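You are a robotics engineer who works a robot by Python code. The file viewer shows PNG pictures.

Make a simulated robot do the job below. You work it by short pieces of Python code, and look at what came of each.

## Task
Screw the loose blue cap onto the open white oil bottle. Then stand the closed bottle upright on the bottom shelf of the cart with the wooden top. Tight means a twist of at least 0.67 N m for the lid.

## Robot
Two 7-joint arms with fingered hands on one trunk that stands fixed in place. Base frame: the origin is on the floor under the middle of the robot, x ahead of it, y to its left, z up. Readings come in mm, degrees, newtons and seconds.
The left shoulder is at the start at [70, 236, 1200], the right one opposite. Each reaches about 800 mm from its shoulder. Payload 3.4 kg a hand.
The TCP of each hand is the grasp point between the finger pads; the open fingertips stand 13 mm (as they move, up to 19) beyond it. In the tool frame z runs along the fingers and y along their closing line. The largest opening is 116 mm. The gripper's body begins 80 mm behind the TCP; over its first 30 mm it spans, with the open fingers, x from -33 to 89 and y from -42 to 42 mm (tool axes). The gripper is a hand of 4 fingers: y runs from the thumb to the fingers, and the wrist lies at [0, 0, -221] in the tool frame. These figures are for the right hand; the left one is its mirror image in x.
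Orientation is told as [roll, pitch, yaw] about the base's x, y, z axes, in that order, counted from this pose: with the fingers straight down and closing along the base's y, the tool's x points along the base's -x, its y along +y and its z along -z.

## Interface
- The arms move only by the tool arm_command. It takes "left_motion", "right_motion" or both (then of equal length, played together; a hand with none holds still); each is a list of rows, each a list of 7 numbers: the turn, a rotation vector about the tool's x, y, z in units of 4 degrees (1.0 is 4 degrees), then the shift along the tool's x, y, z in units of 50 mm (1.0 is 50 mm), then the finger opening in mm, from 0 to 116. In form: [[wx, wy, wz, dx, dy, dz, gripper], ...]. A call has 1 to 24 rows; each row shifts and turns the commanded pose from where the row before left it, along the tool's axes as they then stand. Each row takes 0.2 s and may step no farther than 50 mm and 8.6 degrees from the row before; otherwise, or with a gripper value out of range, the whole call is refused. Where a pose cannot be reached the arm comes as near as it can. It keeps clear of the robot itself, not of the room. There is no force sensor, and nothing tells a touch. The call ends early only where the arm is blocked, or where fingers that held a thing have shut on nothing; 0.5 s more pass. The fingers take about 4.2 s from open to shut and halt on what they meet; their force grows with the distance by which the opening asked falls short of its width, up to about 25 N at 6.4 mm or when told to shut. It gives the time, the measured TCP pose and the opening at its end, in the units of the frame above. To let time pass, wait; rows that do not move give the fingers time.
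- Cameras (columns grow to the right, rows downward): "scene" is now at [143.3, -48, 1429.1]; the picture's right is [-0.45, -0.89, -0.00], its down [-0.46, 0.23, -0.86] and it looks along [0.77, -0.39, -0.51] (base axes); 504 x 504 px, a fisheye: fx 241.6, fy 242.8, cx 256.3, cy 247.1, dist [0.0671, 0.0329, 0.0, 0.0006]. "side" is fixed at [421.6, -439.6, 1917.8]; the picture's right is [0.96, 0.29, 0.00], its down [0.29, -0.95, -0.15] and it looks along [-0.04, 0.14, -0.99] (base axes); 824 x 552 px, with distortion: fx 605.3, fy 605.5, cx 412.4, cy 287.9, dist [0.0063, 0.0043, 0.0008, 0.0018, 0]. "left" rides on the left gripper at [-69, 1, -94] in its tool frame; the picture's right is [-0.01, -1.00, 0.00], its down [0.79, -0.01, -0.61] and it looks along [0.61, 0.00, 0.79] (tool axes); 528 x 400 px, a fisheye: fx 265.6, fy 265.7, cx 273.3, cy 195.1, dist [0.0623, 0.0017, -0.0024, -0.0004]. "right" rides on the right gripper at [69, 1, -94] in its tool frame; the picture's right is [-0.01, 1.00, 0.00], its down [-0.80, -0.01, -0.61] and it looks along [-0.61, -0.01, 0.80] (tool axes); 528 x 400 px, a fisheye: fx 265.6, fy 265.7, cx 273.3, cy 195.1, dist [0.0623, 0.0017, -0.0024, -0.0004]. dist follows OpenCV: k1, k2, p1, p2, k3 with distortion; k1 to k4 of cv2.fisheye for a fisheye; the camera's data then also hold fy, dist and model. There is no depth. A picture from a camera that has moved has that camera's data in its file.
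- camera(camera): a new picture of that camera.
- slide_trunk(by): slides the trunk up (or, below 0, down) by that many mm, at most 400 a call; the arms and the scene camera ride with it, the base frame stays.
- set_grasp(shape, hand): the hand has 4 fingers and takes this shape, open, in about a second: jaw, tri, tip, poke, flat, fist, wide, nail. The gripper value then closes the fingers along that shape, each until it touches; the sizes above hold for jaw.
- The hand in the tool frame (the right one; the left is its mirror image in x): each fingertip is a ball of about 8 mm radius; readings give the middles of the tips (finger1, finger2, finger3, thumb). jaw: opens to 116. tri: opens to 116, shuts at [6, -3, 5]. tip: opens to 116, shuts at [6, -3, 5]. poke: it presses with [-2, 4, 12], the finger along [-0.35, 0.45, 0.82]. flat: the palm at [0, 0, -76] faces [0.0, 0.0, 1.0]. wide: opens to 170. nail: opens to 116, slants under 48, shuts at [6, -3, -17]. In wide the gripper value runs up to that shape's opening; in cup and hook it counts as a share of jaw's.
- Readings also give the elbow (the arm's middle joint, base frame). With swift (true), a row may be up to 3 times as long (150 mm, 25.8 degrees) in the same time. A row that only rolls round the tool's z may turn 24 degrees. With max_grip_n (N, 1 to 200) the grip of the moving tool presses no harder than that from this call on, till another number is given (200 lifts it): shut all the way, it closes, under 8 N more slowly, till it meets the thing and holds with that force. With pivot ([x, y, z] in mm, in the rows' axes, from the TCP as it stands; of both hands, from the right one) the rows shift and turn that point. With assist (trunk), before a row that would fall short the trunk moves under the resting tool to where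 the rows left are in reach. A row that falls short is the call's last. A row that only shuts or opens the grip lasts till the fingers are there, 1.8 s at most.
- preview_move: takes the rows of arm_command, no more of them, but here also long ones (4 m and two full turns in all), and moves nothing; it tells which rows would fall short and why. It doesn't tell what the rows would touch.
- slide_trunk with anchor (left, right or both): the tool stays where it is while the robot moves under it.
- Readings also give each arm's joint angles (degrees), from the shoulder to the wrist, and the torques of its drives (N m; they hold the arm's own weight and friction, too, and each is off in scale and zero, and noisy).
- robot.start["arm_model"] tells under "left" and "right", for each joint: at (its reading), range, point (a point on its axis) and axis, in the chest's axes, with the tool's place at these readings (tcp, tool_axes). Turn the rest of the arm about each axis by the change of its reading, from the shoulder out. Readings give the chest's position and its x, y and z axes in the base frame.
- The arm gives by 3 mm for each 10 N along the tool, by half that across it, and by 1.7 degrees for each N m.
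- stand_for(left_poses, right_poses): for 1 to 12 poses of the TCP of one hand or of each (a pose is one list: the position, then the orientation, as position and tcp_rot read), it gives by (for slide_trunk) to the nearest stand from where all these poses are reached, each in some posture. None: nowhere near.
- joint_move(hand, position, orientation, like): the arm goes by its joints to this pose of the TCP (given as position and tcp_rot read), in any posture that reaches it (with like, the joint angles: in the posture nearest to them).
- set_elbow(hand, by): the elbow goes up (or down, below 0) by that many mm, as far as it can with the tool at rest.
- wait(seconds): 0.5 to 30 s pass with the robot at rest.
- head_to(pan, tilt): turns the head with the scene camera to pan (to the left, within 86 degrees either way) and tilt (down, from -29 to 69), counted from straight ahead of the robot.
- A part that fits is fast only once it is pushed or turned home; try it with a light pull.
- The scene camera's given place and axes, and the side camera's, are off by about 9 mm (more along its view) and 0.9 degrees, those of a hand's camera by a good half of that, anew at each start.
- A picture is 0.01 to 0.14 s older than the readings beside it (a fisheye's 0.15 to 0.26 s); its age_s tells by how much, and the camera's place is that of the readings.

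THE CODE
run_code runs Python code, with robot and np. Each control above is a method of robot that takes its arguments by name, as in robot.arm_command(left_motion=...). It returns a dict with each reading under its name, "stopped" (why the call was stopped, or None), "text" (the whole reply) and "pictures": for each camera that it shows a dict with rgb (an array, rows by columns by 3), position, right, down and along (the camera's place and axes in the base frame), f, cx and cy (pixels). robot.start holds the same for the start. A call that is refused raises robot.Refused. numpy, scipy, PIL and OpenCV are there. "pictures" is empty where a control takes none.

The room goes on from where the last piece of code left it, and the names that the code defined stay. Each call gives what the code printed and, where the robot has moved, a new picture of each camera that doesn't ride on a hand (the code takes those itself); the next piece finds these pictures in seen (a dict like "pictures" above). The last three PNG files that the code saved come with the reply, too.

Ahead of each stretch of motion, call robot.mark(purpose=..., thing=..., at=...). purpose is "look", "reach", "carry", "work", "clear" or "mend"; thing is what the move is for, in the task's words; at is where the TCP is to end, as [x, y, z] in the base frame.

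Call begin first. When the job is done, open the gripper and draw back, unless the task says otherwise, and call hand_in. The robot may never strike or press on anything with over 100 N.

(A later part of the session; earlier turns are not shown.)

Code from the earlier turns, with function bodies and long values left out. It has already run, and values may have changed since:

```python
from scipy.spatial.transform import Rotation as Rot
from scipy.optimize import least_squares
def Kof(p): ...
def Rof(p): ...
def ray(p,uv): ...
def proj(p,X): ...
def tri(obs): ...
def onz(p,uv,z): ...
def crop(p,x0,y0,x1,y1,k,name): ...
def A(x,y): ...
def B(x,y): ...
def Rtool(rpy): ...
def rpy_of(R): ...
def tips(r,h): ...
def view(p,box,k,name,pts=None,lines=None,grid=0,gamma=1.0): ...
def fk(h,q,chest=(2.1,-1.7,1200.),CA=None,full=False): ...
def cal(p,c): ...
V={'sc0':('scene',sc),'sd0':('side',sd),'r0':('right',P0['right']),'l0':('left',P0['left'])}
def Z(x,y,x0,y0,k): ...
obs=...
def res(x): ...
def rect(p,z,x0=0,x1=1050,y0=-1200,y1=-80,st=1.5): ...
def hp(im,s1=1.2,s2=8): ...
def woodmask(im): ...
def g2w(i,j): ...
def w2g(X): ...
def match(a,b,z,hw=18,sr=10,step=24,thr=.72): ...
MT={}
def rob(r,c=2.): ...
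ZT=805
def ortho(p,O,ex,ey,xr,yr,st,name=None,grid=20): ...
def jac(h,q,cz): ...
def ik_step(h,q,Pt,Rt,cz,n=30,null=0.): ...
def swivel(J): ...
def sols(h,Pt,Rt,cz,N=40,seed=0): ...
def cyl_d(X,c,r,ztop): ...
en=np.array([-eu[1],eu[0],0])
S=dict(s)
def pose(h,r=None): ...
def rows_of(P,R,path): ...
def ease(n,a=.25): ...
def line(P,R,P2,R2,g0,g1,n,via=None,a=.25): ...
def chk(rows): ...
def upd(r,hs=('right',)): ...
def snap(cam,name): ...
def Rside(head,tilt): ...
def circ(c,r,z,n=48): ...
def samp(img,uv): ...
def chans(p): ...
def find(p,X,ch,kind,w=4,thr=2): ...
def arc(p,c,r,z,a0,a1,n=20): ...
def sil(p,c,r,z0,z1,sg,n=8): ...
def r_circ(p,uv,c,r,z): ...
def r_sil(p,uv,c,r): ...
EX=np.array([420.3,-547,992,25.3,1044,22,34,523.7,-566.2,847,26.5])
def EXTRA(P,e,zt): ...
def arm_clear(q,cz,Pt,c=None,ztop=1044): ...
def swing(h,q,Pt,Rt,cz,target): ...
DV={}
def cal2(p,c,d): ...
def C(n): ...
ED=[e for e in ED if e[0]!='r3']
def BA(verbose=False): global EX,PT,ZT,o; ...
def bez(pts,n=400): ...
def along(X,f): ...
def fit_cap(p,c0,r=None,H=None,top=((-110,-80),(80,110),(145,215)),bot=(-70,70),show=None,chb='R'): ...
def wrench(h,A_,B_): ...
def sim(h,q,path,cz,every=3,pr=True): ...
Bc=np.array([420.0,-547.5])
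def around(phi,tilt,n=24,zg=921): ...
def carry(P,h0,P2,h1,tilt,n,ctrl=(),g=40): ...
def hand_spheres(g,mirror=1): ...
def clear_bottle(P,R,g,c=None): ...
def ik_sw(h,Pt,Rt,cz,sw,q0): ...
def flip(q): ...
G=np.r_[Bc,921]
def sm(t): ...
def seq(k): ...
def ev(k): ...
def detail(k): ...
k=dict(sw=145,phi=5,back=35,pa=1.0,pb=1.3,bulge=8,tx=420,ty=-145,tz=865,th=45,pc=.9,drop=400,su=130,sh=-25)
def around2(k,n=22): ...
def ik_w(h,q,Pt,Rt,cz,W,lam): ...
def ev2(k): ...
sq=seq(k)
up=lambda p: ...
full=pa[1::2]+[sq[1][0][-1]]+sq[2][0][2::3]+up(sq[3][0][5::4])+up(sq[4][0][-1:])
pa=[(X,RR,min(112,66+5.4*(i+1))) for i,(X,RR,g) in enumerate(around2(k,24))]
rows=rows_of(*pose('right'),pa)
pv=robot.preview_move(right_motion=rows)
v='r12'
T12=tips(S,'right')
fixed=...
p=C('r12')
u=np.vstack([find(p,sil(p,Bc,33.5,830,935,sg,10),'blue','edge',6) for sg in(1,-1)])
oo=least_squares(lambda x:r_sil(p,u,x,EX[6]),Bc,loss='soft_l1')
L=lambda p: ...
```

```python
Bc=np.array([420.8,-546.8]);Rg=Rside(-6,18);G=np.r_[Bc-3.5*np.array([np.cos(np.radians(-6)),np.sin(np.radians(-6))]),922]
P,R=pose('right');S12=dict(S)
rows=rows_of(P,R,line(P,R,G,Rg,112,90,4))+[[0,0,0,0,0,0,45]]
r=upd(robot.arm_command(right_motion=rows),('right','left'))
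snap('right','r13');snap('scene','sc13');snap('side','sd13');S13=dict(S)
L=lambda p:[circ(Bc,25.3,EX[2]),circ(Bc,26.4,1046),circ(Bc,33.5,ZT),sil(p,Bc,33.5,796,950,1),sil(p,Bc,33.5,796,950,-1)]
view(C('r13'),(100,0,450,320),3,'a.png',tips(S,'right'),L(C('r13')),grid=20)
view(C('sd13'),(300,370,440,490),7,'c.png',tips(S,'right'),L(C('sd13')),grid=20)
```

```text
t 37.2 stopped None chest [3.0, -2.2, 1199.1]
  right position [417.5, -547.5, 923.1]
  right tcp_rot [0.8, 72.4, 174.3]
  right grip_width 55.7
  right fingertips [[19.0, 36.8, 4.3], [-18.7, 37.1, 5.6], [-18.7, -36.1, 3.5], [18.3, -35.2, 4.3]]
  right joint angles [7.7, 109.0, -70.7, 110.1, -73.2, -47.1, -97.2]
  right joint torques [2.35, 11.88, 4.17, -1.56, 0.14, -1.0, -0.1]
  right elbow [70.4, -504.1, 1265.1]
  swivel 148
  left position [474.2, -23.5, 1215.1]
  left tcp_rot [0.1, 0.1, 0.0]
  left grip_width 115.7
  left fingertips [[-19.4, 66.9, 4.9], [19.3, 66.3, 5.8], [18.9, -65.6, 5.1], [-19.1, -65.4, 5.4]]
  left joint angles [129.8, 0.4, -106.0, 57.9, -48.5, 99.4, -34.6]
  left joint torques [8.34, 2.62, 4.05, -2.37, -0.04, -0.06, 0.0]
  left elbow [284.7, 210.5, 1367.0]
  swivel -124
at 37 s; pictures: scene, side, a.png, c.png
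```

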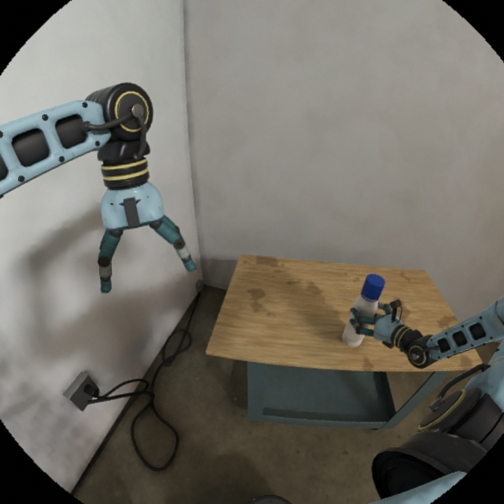

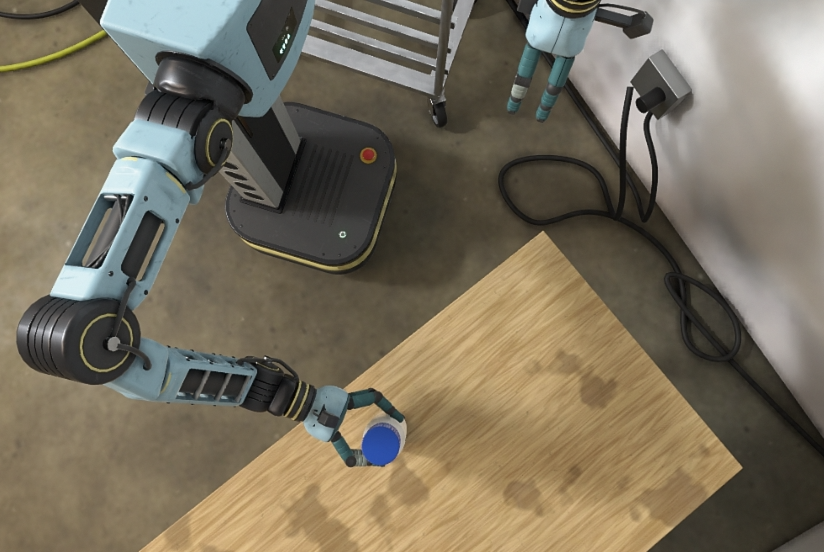

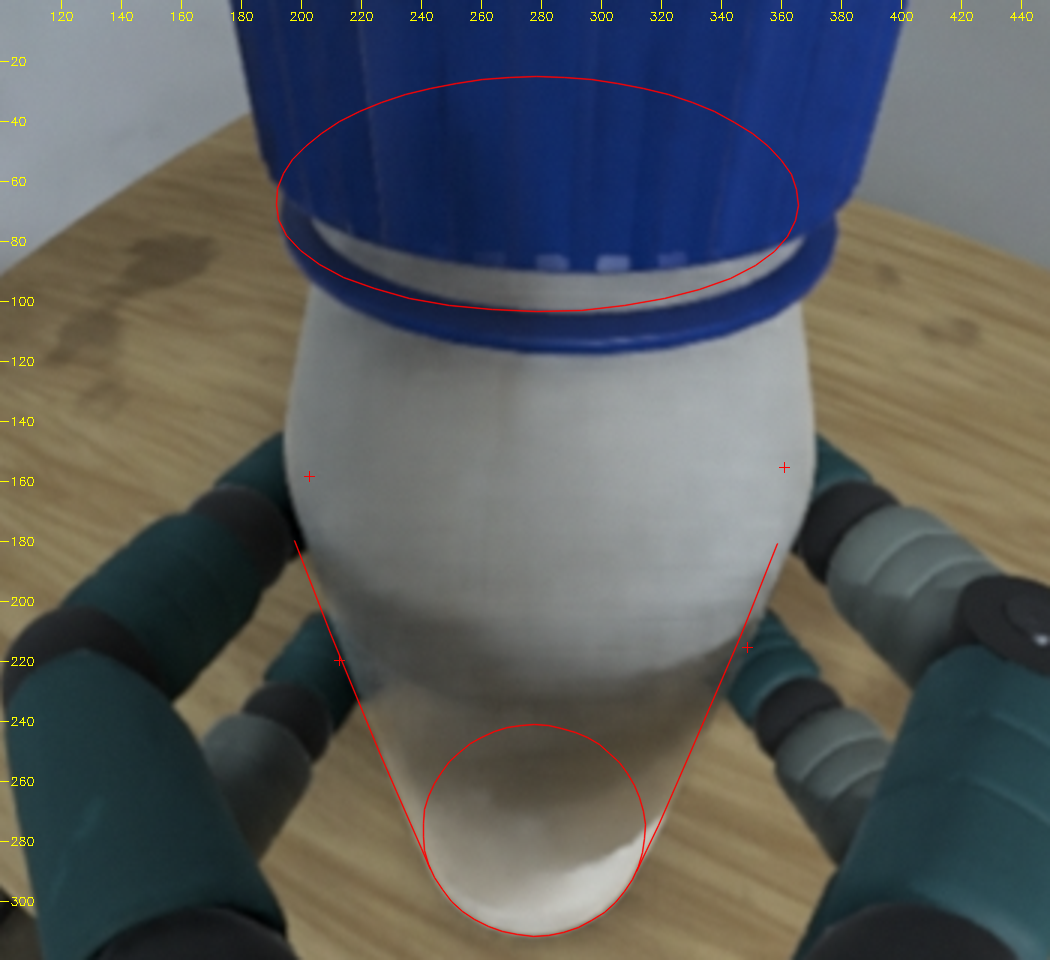

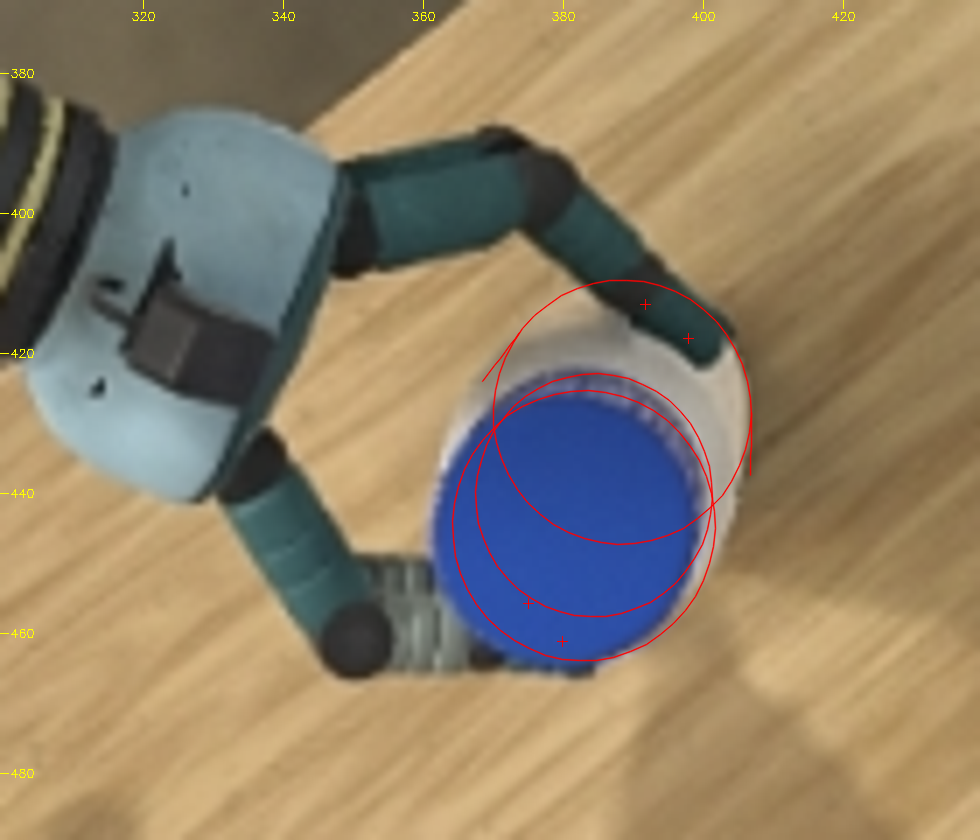

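```python
r=robot.camera(camera='right');print(r['text'])
V['r14']=('right',r['pictures']['right']);snap('side','sd14');snap('scene','sc14')
view(C('r14'),(100,0,450,320),3,'a.png',tips(S,'right'),L(C('r14')),grid=20)
view(C('sd14'),(300,370,440,490),7,'c.png',tips(S,'right'),None,grid=20)
view(C('sc14'),(320,250,440,370),7,'b.png',tips(S,'right'),None,grid=20)
```

```text
taken
at 37 s; pictures: a.png, c.png, b.png
```

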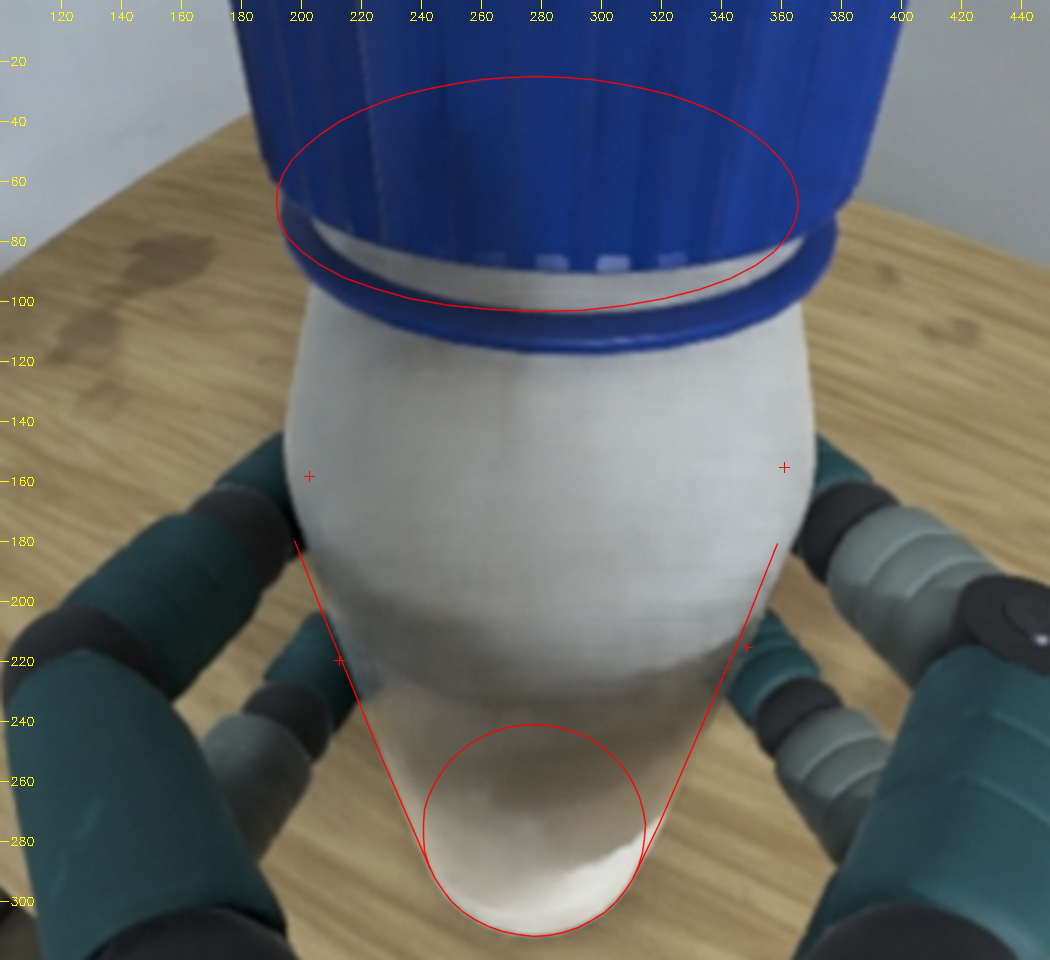

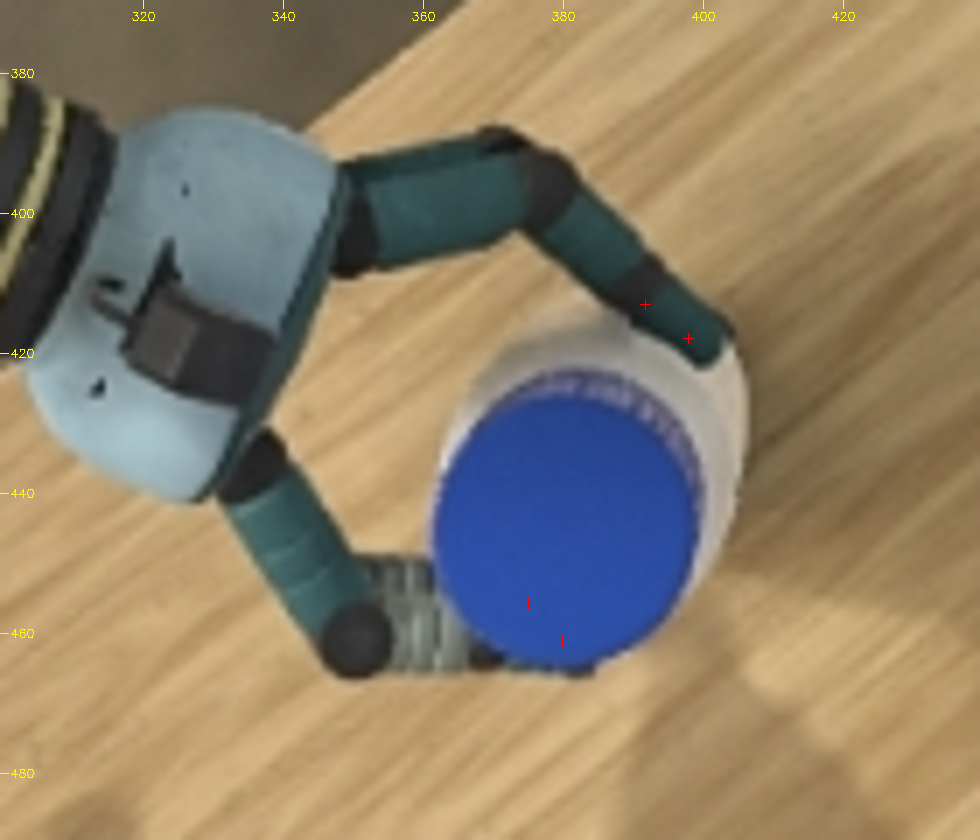

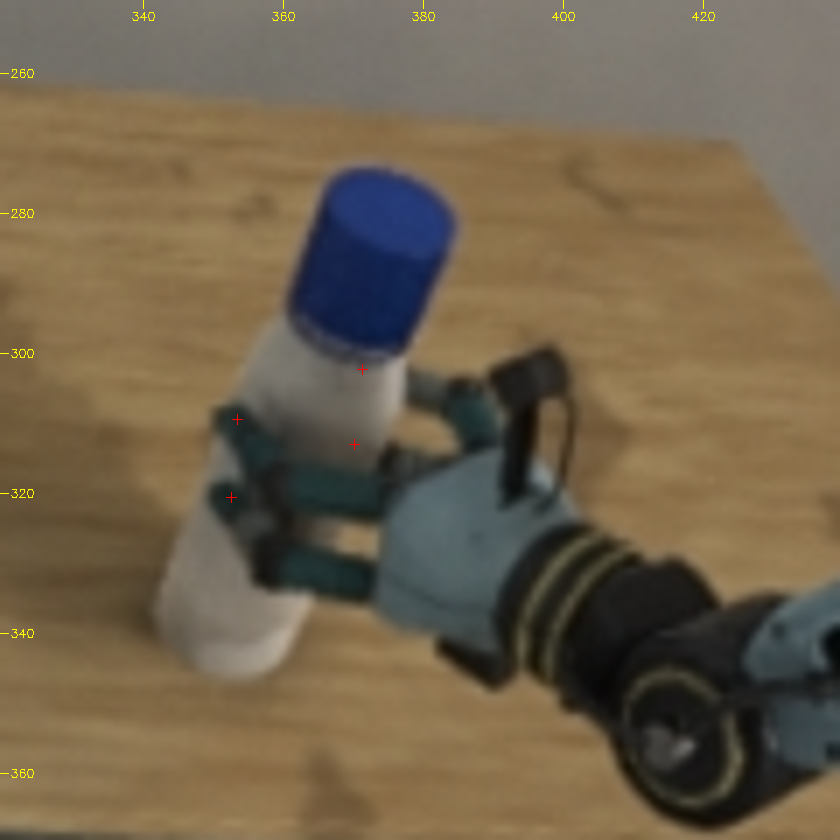

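```python
Tt=np.array([425,-140,915.]);TH=50;YL=186
P,R=pose('right');PL,RL=pose('left')
lift=line(P,R,P+[0,0,25],R,45,45,5)
liftL=[(PL,Rtool([0,0,32*f]),116-25*f) for f in ease(5,.2)]
def carry2(P,R,PL,y0,g0,n=24):
    f=ease(n,.3);Xs=along(bez([P,P+[-5,60,25],[Tt[0]-25,Tt[1]-100,965],Tt]),f)
    pr=[(X,Rot.from_euler('z',(TH+6)*a,degrees=True).as_matrix()@R,45) for X,a in zip(Xs,f)]
    H=np.array([Tt[0],Tt[1],Tt[2]+124+48]);Ys=along(bez([PL,[H[0]+8,H[1]+20,1190],H]),f)
    pl=[(X,Rtool([0,0,y0+(YL-y0)*a]),max(64,g0-4*(i+1))) for i,(X,a) in enumerate(zip(Ys,ease(n,.15)))]
    return pr,pl
pr,pl=carry2(lift[-1][0],R,PL,32,91)
print(np.array([[*a[0],a[0]@en,*b[0],b[0][2]-13-a[0][2]-124] for a,b in zip(pr,pl)]).round())
qr=sim('right',S['right_joint angles'],lift+pr,1200,6);ql=sim('left',S['left_joint angles'],liftL+pl,1200,6)
Hc=pl[-1][0]-[0,0,58]
ql=sim('left',ql,[(Hc,Rtool([0,0,YL-a]),0) for a in range(0,345,15)],1200,4)
rr=rows_of(P,R,[lift[-1]]+pr[1::2])+[[0,0,0,0,0,0,45]]*11
rl=rows_of(PL,RL,[liftL[-1]]+pl[1::2])+[[0,0,0,0,0,58/50,64]]+[[0,0,8,0,0,0,38]]*10
print(robot.preview_move(right_motion=rr,left_motion=rl)['text'])
```

```text
[[ 417. -546.  949.  655.  474.  -24. 1215.  129.]
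 [ 417. -541.  950.  652.  473.  -26. 1214.  127.]
 [ 416. -533.  953.  646.  471.  -30. 1213.  124.]
 [ 416. -521.  955.  639.  469.  -35. 1212.  120.]
 [ 415. -506.  958.  630.  467.  -41. 1210.  115.]
 [ 414. -487.  959.  618.  464.  -49. 1207.  110.]
 [ 413. -465.  961.  604.  460.  -57. 1203.  105.]
 [ 412. -440.  962.  589.  456.  -67. 1198.   99.]
 [ 411. -415.  962.  575.  452.  -76. 1192.   93.]
 [ 410. -391.  961.  560.  448.  -84. 1186.   88.]
 [ 410. -366.  960.  546.  445.  -93. 1179.   82.]
 [ 410. -341.  958.  531.  441. -100. 1171.   76.]
 [ 410. -317.  956.  517.  439. -108. 1163.   69.]
 [ 410. -292.  953.  504.  436. -114. 1154.   63.]
 [ 411. -268.  950.  490.  433. -120. 1144.   57.]
 [ 412. -243.  946.  477.  431. -125. 1134.   51.]
 [ 414. -219.  941.  465.  429. -129. 1124.   46.]
 [ 416. -197.  936.  454.  428. -133. 1114.   42.]
 [ 418. -179.  930.  445.  427. -135. 1106.   39.]
 [ 420. -165.  926.  439.  426. -137. 1099.   37.]
 [ 422. -154.  921.  434.  426. -139. 1094.   36.]
 [ 424. -146.  918.  431.  425. -139. 1090.   35.]
 [ 425. -142.  916.  429.  425. -140. 1088.   35.]
 [ 425. -140.  915.  429.  425. -140. 1087.   35.]]
   5 [  9. 114. -70. 114. -73. -46. -95.] sw 149 elb [  66. -496. 1288.] e 0.0
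   11 [  8. 118. -70. 123. -80. -47. -97.] sw 149 elb [  65. -491. 1303.] e 0.0
   17 [   6.  111.  -62.  133.  -88.  -39. -107.] sw 138 elb [  74. -500. 1277.] e 0.0
   23 [   7.   88.  -52.  131.  -93.  -16. -119.] sw 106 elb [  91. -508. 1170.] e 0.0
   28 [  11.   78.  -54.  127. -105.   -7. -112.] sw 94 elb [ 102. -498. 1124.] e 0.1
   worst 0.1 max dq 4.7 [  11.   78.  -54.  127. -105.   -7. -112.]
   5 [ 132.   -1. -111.   58.  -44.   98.   -3.] sw -130 elb [ 278.  206. 1377.] e 0.0
   11 [ 135.   -7. -116.   57.  -37.   94.   36.] sw -139 elb [ 268.  180. 1382.] e 0.0
   17 [ 137.  -15. -122.   57.  -28.   87.   83.] sw -150 elb [ 255.  140. 1379.] e 0.0
   23 [ 137.  -22. -128.   60.  -22.   78.  128.] sw -158 elb [ 249.  113. 1368.] e 0.0
   28 [ 135.  -22. -127.   61.  -25.   76.  155.] sw -155 elb [ 256.  113. 1360.] e 0.0
   worst 0.1 max dq 8.3 [ 135.  -22. -127.   61.  -25.   76.  155.]
   3 [ 124.  -19. -121.   65.  -41.   72.  117.] sw -142 elb [ 286.  125. 1327.] e 0.0
   7 [ 118.  -16. -114.   65.  -51.   76.   62.] sw -130 elb [ 301.  136. 1309.] e 0.0
   11 [ 113.  -14. -107.   65.  -60.   80.    4.] sw -121 elb [ 312.  143. 1292.] e 0.0
   15 [ 108.  -13. -102.   65.  -67.   83.  -54.] sw -114 elb [ 318.  148. 1277.] e 0.0
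   19 [ 105.  -12.  -98.   65.  -72.   86. -113.] sw -108 elb [ 323.  150. 1264.] e 0.0
   22 [ 103.  -12.  -96.   65.  -75.   88. -157.] sw -104 elb [ 325.  151. 1256.] e 0.0
   worst 0.0 max dq 14.8 [ 103.  -12.  -96.   65.  -75.   88. -157.]
every row is in reach
left fingertips at the last pose, as now bent (base frame): [[459.0, -198.0, 1025.0], [485.0, -171.0, 1025.0], [390.0, -79.0, 1024.0], [364.0, -106.0, 1024.0]]
right fingertips at the last pose, as now bent (base frame): [[459.0, -156.0, 933.0], [453.0, -164.0, 897.0], [397.0, -118.0, 897.0], [405.0, -110.0, 933.0]]
at 37 s; pictures: scene, side
```

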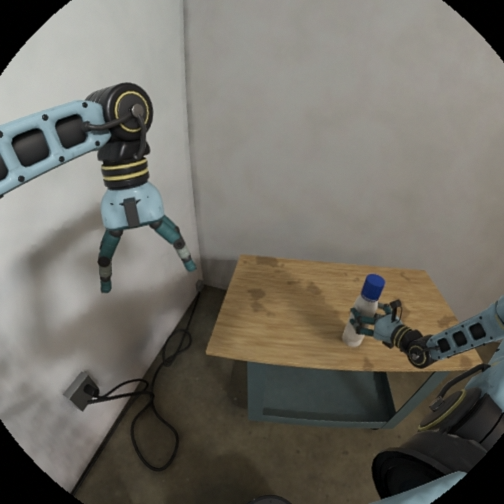

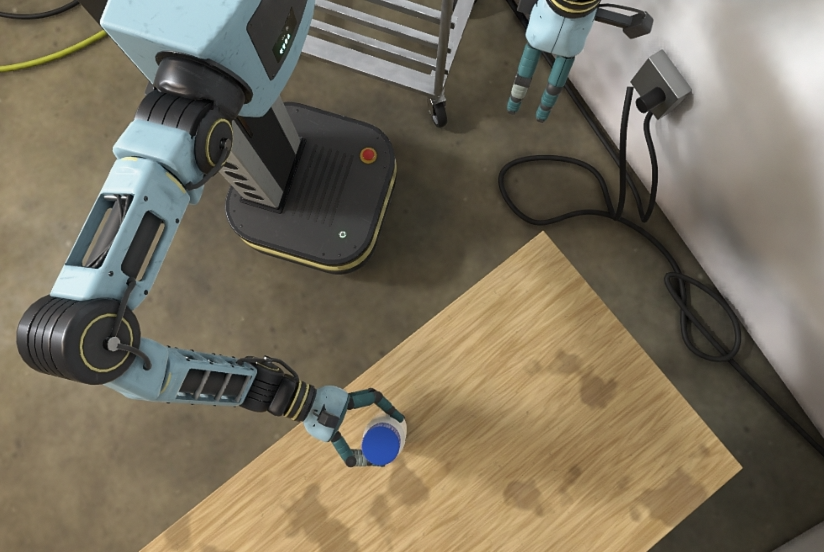

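```python
Tt=np.array([425,-140,905.]);TH=43
robot.mark(purpose="carry",thing="white oil bottle",at=Tt.tolist())
r=upd(robot.arm_command(right_motion=rows_of(P,R,lift),left_motion=rows_of(PL,RL,liftL)),('right','left'))
print(wrench('right',S,S12));S15=dict(S)
snap('right','r15');snap('side','sd15');snap('scene','sc15');snap('left','l15')
view(C('r15'),(100,0,450,320),3,'a.png',None,None,grid=20)
view(C('l15'),(0,0,528,400),2,'b.png',tips(S,'left'),None,grid=20)
```

```text
t 39.6 stopped None chest [3.5, -3.0, 1199.1]
  right position [418.1, -547.4, 946.9]
  right tcp_rot [0.9, 72.3, 174.4]
  right grip_width 55.9
  right fingertips [[19.0, 36.8, 4.3], [-18.7, 37.1, 5.6], [-18.7, -36.1, 3.5], [18.3, -35.2, 4.3]]
  right joint angles [8.6, 113.8, -70.3, 113.6, -72.4, -46.3, -95.9]
  right joint torques [3.74, 11.95, 5.8, -1.7, -0.04, -2.01, -0.09]
  right elbow [67.7, -496.6, 1287.8]
  swivel 149
  left position [472.9, -20.1, 1216.4]
  left tcp_rot [-0.1, -0.2, 31.9]
  left grip_width 92.4
  left fingertips [[-18.9, 52.9, 5.0], [18.4, 53.0, 4.4], [18.9, -52.1, 4.4], [-19.1, -53.7, 4.6]]
  left joint angles [132.3, 0.8, -109.5, 59.6, -45.1, 97.6, -3.6]
  left joint torques [8.64, 3.05, 3.83, -2.13, -0.04, -0.04, 0.04]
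  left elbow [280.8, 210.4, 1374.0]
  swivel -128
[-1.6 -0.3 -3.9]
at 40 s; pictures: scene, side, a.png, b.png
```

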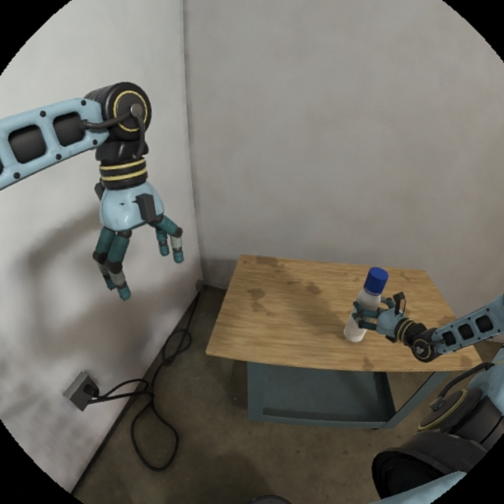

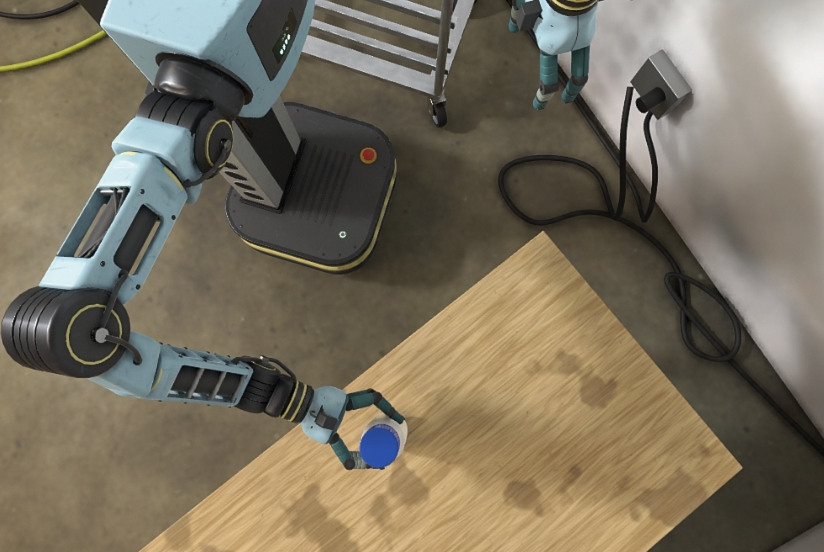

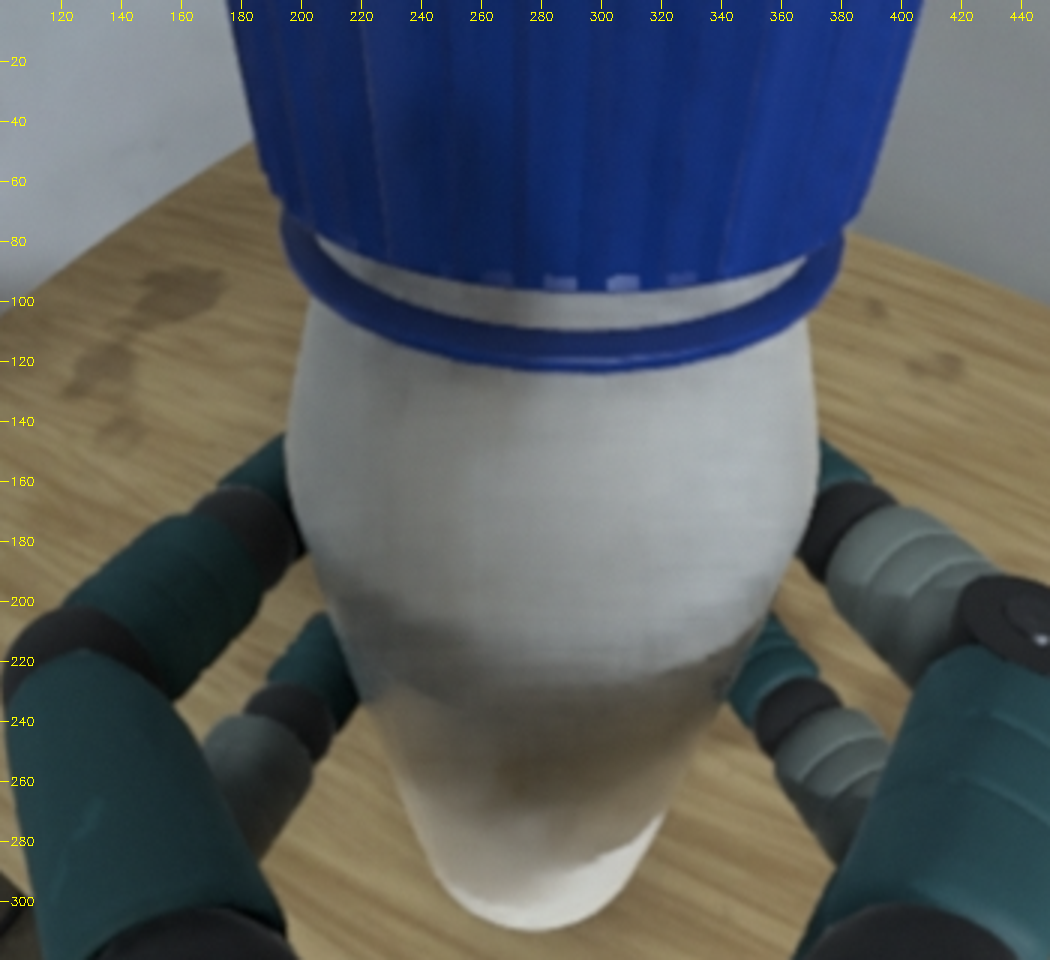

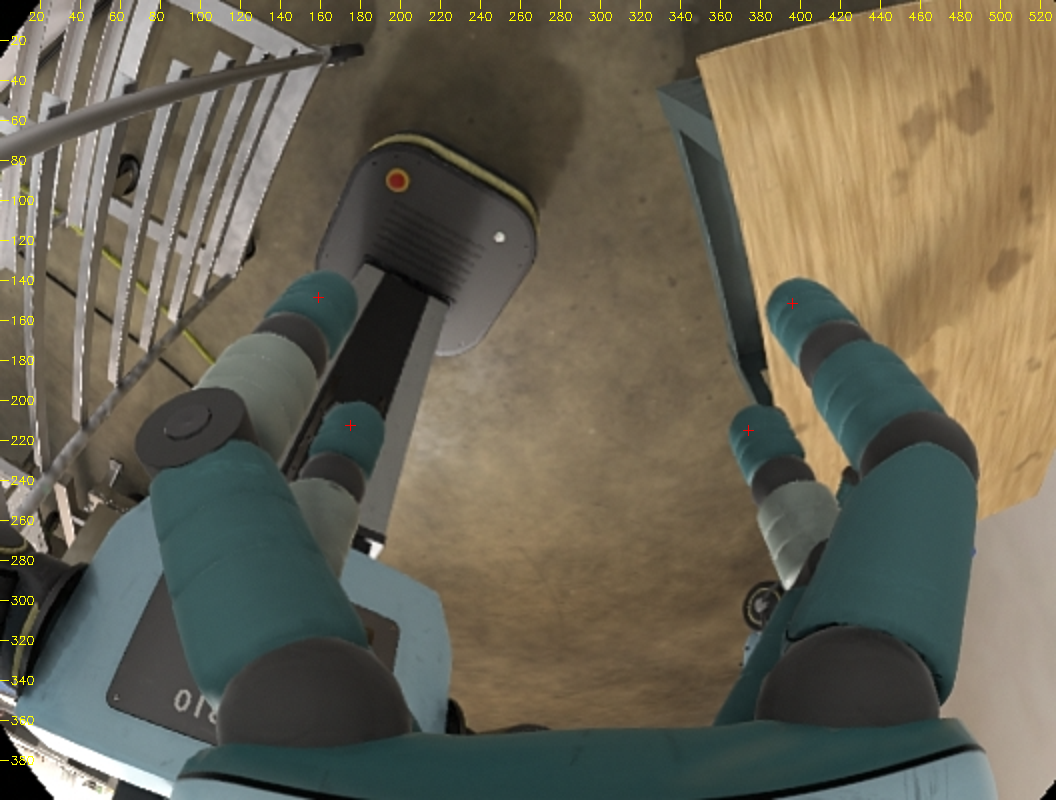

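```python
def ring3(O,ax,h,r,p=None,a0=-180,a1=180,n=48):
    d=(p['position']-O) if p is not None else np.array([1.,0,0]);e1=d-ax*(d@ax);e1/=np.linalg.norm(e1);e2=np.cross(ax,e1);a=np.radians(np.linspace(a0,a1,n))[:,None]
    return O+ax*h+r*(np.cos(a)*e1+np.sin(a)*e2)
def sil3(O,ax,h0,h1,r,p,sg,n=8):
    d=p['position']-O;d=d-ax*(d@ax);a=sg*np.degrees(np.arccos(r/np.linalg.norm(d)))
    return np.array([ring3(O,ax,h,r,p,a,a,1)[0] for h in np.linspace(h0,h1,n)])
def local(p,O,ax):
    Q=Rot.align_vectors([[0,0,1]],[ax])[0].as_matrix();q=dict(p);q['position']=Q@(p['position']-O)
    for k_ in('right','down','along'): q[k_]=Q@p[k_]
    return q
def unit(v): v=np.array(v,float);return v/np.linalg.norm(v)
# shape from the picture in which the bottle still stood free
p=C('r12');O0=np.r_[421.0,-547.3,ZT];ez=np.array([0,0,1.])
u=find(p,ring3(O0,ez,196.2,26.5,p,-62,62,20),'R','edge',4);oo=least_squares(lambda x:r_circ(p,u,O0[:2],x[0],ZT+x[1]),[26.5,196]);print('ring',oo.x,oo.fun.std());RG=oo.x
u=np.vstack([find(p,sil3(O0,ez,204,215,26.5,p,sg),'R','edge',5) for sg in(1,-1)]);oo=least_squares(lambda x:r_sil(p,u,O0[:2],x[0]),[26.5]);print('cap',oo.x,oo.fun.round(1));RC=oo.x[0]
u=find(p,ring3(O0,ez,2,33.3,p,-50,50,14),'B','edge',3);oo=least_squares(lambda x:r_circ(p,u,O0[:2],x[0],ZT+4),[33]);print('base',oo.x,oo.fun.std());RB=oo.x[0]
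def fit_bottle(p,O,ax,extra=None,capsil=True):
    x=np.r_[O,ax[:2]/ax[2]]
    for w in(14,6,3):
        O,ax=x[:3],unit([x[3],x[4],1])
        u1=find(p,ring3(O,ax,RG[1]-(1.5 if w>10 else 0),RG[0],p,-58,58,20),'R','edge',min(w,8))
        u2=np.vstack([find(p,sil3(O,ax,204,214,RC,p,sg),'R','edge',w) for sg in(1,-1)])
        u3=find(p,ring3(O,ax,4,RB,p,-60,60,14),'B','edge',min(w,5))
        u4=np.vstack([find(p,sil3(O,ax,25,80,33.5,p,sg,6),'B','edge',min(w,4)) for sg in(1,-1)])
        def f(x):
            q=local(p,x[:3],unit([x[3],x[4],1]));z2=np.zeros(2)
            r=np.r_[r_circ(q,u1,z2,RG[0],RG[1]),r_sil(q,u2,z2,RC)*capsil,r_circ(q,u3,z2,RB,4),r_sil(q,u4,z2,33.5)*.5]
            return np.r_[r,extra(x[:3],unit([x[3],x[4],1]))] if extra else r
        oo=least_squares(f,x,loss='soft_l1',f_scale=.5,x_scale=[1,1,1,.01,.01]);x=oo.x
    print('fit',x[:3].round(1),'tilt',np.degrees(x[3:]).round(2),'rms',oo.fun.std().round(2))
    return x[:3],unit([x[3],x[4],1])
def BL(p,O,ax): return [ring3(O,ax,RG[1],RG[0]),ring3(O,ax,4,RB),ring3(O,ax,HC,26.4)]+[sil3(O,ax,200,250,RC,p,sg) for sg in(1,-1)]+[sil3(O,ax,10,160,33.5,p,sg) for sg in(1,-1)]
HC=252.5
O13,a13=fit_bottle(C('r13'),O0,unit([-.018,-.006,1]))
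O15,a15=fit_bottle(C('r15'),O13+[1,0,23.5],unit(a13+[-.008,0,0]))
for nm,O,a,St in(('13',O13,a13,S13),('15',O15,a15,S15)):
    P,R=pose('right',St);print(nm,'base in tool',(R.T@(O-P)).round(1),'axis',(R.T@a).round(4),'top',(O+a*HC).round(1))
    p=C('sd'+nm);c=O+a*HC;u=find(p,arc(p,c,26.4,c[2],100,260,24),'R','edge',3)
    print('   side',least_squares(lambda x:r_circ(p,u,x[:2],26.5,c[2]),c[:2],loss='soft_l1').x)
view(C('r15'),(100,0,450,320),3,'a.png',None,BL(C('r15'),O15,a15),grid=20)
view(C('sd15'),(300,370,440,490),6,'b.png',None,BL(C('sd15'),O15,a15),grid=20)
view(C('sc15'),(320,250,440,370),6,'c.png',None,BL(C('sc15'),O15,a15),grid=20)
```

```text
ring [ 26.82000563 195.57134311] 0.33606060836537227
cap [27.44401393] [ 0.6  0.6  0.6  0.7  0.6  0.6  0.7  0.7 -0.6 -0.5 -0.5 -0.6 -0.6 -0.8 -0.7 -0.7]
base [33.8306576] 0.28712798337608186
fit [ 420.9 -546.5  792.8] tilt [-0.3  -0.71] rms 0.18
fit [ 422.9 -546.9  818.6] tilt [-1.3 -0.6] rms 0.18
13 base in tool [-123.3   -2.    42.5] axis [ 0.9519  0.0172 -0.3059] top [ 419.5 -549.6 1045.2]
   side [ 417.77059018 -549.75675122]
15 base in tool [-120.8   -1.7   43.5] axis [ 0.9458  0.0177 -0.3242] top [ 417.2 -549.5 1071. ]
   side [ 416.30501672 -550.48722593]
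at 40 s; pictures: a.png, b.png, c.png
```

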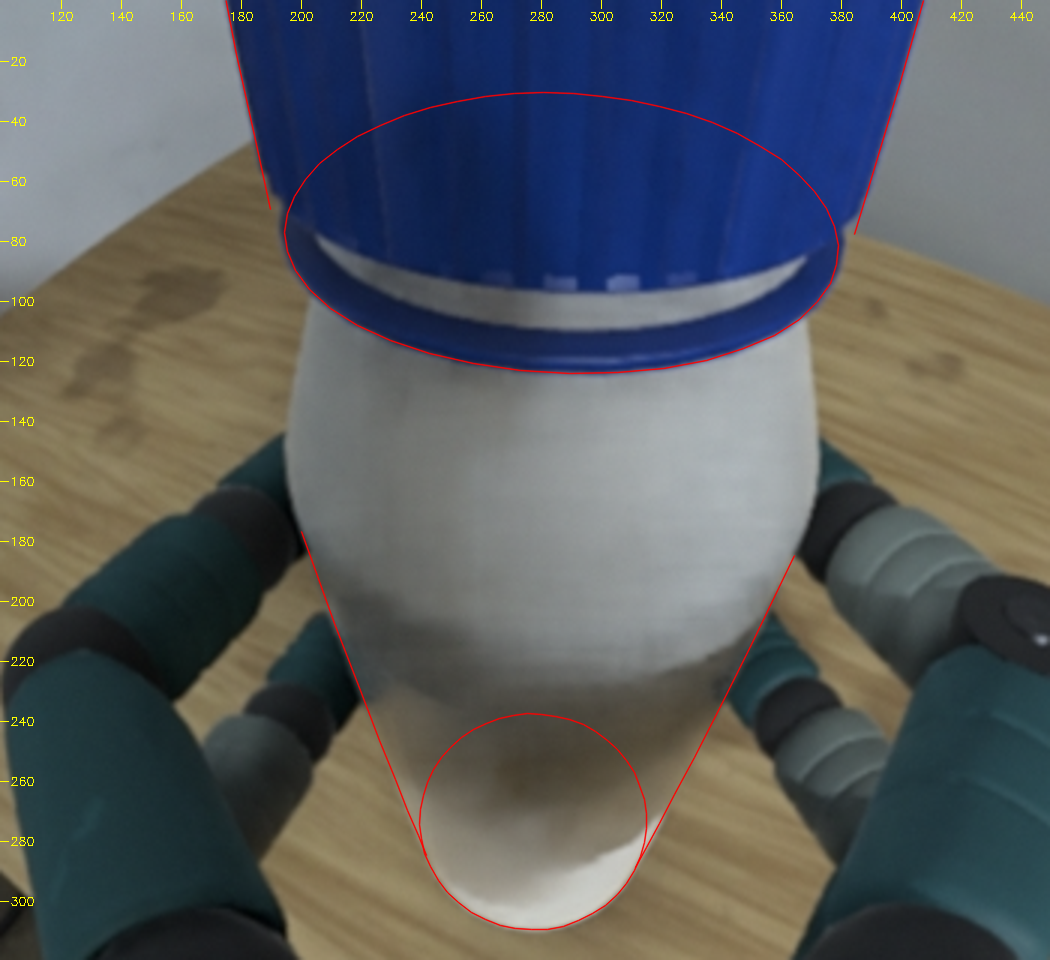

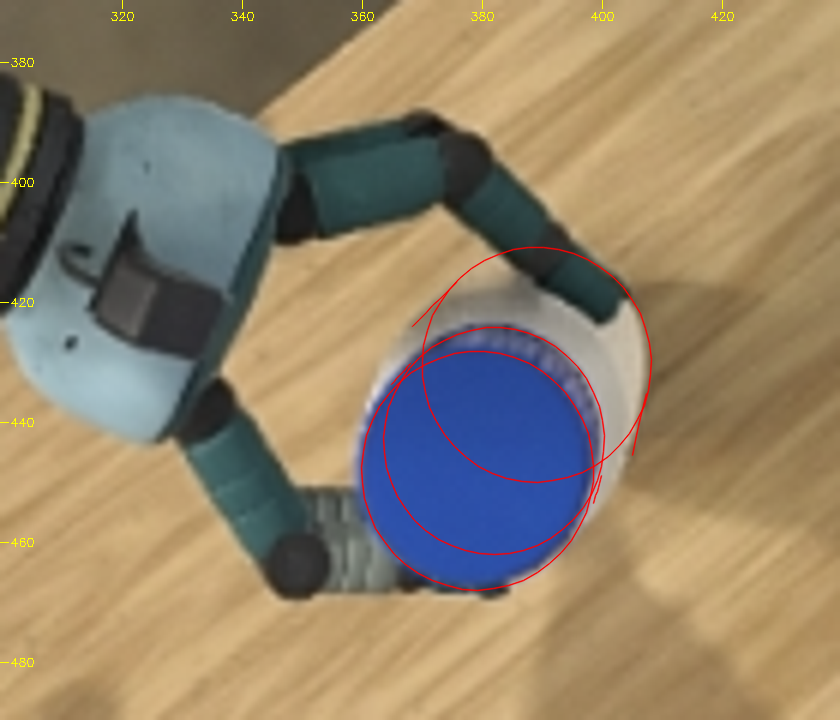

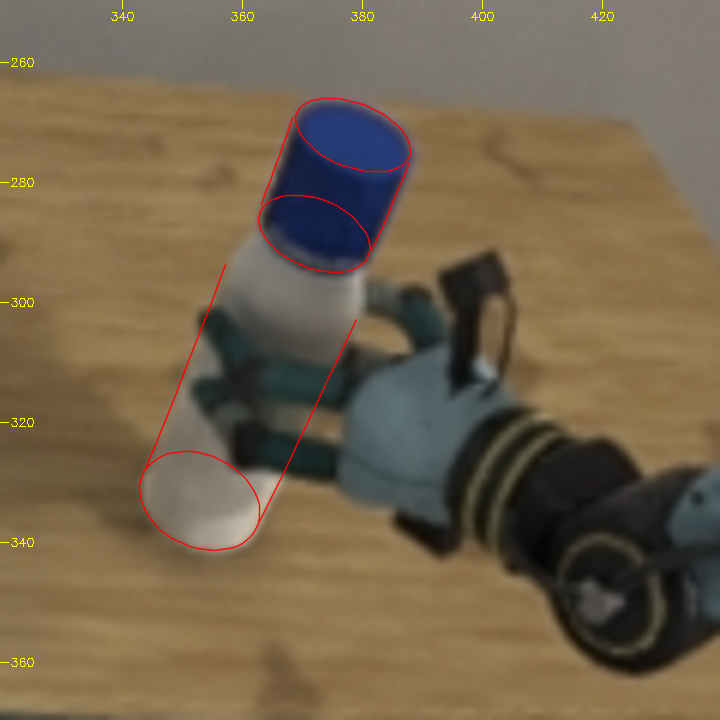

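```python
P,R=pose('right');PL,RL=pose('left')
pr,pl=carry2(P,R,PL,S['left_tcp_rot'][2],91)
fix=Rot.align_vectors([[0,0,1]],[unit([np.radians(-1.5),np.radians(-.7),1])])[0].as_rotvec()
f=ease(24,.3)
pr=[(X,Rot.from_euler('z',(TH+6)*a,degrees=True).as_matrix()@Rot.from_rotvec(fix*a).as_matrix()@R,45) for (X,_,_),a in zip(pr,f)]
pl=[(X+np.array([1.5,1.5,0])*a,RR,g) for (X,RR,g),a in zip(pl,f)]
rr,rl=rows_of(P,R,pr),rows_of(PL,RL,pl);chk(rr);chk(rl)
print(np.array([[a[0]@en,a[0][2]-129] for a in pr]).round().T)
pv=robot.preview_move(right_motion=rr,left_motion=rl);print(pv['text'])
if 'every row' in pv['text']:
    r=upd(robot.arm_command(right_motion=rr,left_motion=rl),('right','left'));S16=dict(S)
    snap('right','r16');snap('side','sd16');snap('scene','sc16');snap('left','l16')
    P2,R2=pose('right');O16,a16=fit_bottle(C('r16'),P2+R2@R.T@(O15-P),R2@R.T@a15)
    print('base in tool',(R2.T@(O16-P2)).round(1),'axis',(R2.T@a16).round(4),'top',(O16+a16*HC).round(1))
    view(C('r16'),(100,0,450,320),3,'a.png',None,BL(C('r16'),O16,a16),grid=20)
    view(C('l16'),(0,0,528,400),3,'b.png',tips(S,'left'),BL(C('l16'),O16,a16),grid=20)
    view(C('sc16'),(140,220,340,440),5,'c.png',np.r_[tips(S,'left'),tips(S,'right')],BL(C('sc16'),O16,a16),grid=20)
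```

```text
24 rows; max turn 2.91736440867006 max step 24.863173131669743
24 rows; max turn 7.537500000000031 max step 11.993695260733253
[[655. 652. 647. 639. 630. 618. 604. 589. 575. 560. 545. 531. 517. 503. 490. 477. 464. 453. 445. 439. 434. 431. 429. 429.]
 [819. 820. 823. 825. 827. 829. 831. 831. 831. 831. 829. 827. 825. 821. 817. 812. 807. 800. 794. 788. 783. 779. 777. 776.]]
every row is in reach
left fingertips at the last pose, as now bent (base frame): [[414.0, -195.0, 1072.0], [451.0, -191.0, 1072.0], [440.0, -86.0, 1071.0], [402.0, -89.0, 1071.0]]
right fingertips at the last pose, as now bent (base frame): [[457.0, -160.0, 925.0], [449.0, -168.0, 888.0], [399.0, -115.0, 887.0], [408.0, -107.0, 923.0]]
t 44.8 stopped None chest [3.6, -2.7, 1199.3]
  right position [424.1, -140.2, 908.1]
  right tcp_rot [2.5, 71.3, -135.0]
  right grip_width 55.9
  right fingertips [[19.0, 36.8, 4.3], [-18.7, 37.1, 5.6], [-18.7, -36.1, 3.5], [18.3, -35.2, 4.3]]
  right joint angles [10.9, 76.4, -57.2, 129.7, -57.2, -14.5, -161.3]
  right joint torques [5.3, 5.09, 6.29, 4.44, -0.24, -0.66, -0.07]
  right elbow [99.6, -497.2, 1115.5]
  swivel 92
  left position [425.8, -140.4, 1075.4]
  left tcp_rot [-0.1, -0.5, -173.9]
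  left grip_width 64.1
  left fingertips [[-18.4, 39.4, 5.2], [18.9, 40.1, 4.9], [19.9, -40.6, 4.7], [-19.3, -39.5, 4.5]]
  left joint angles [126.1, -17.5, -117.1, 62.1, -40.4, 78.3, 161.6]
  left joint torques [8.03, 4.42, 3.25, -2.78, -0.04, -0.09, 0.06]
  left elbow [283.4, 129.4, 1337.4]
  swivel -139
fit [ 427.4 -139.4  779.2] tilt [ 0.03 -0.4 ] rms 0.18
base in tool [-121.2   -0.1   44.1] axis [ 0.9457  0.0194 -0.3244] top [ 427.5 -141.2 1031.7]
at 45 s; pictures: scene, side, a.png, b.png, c.png
```

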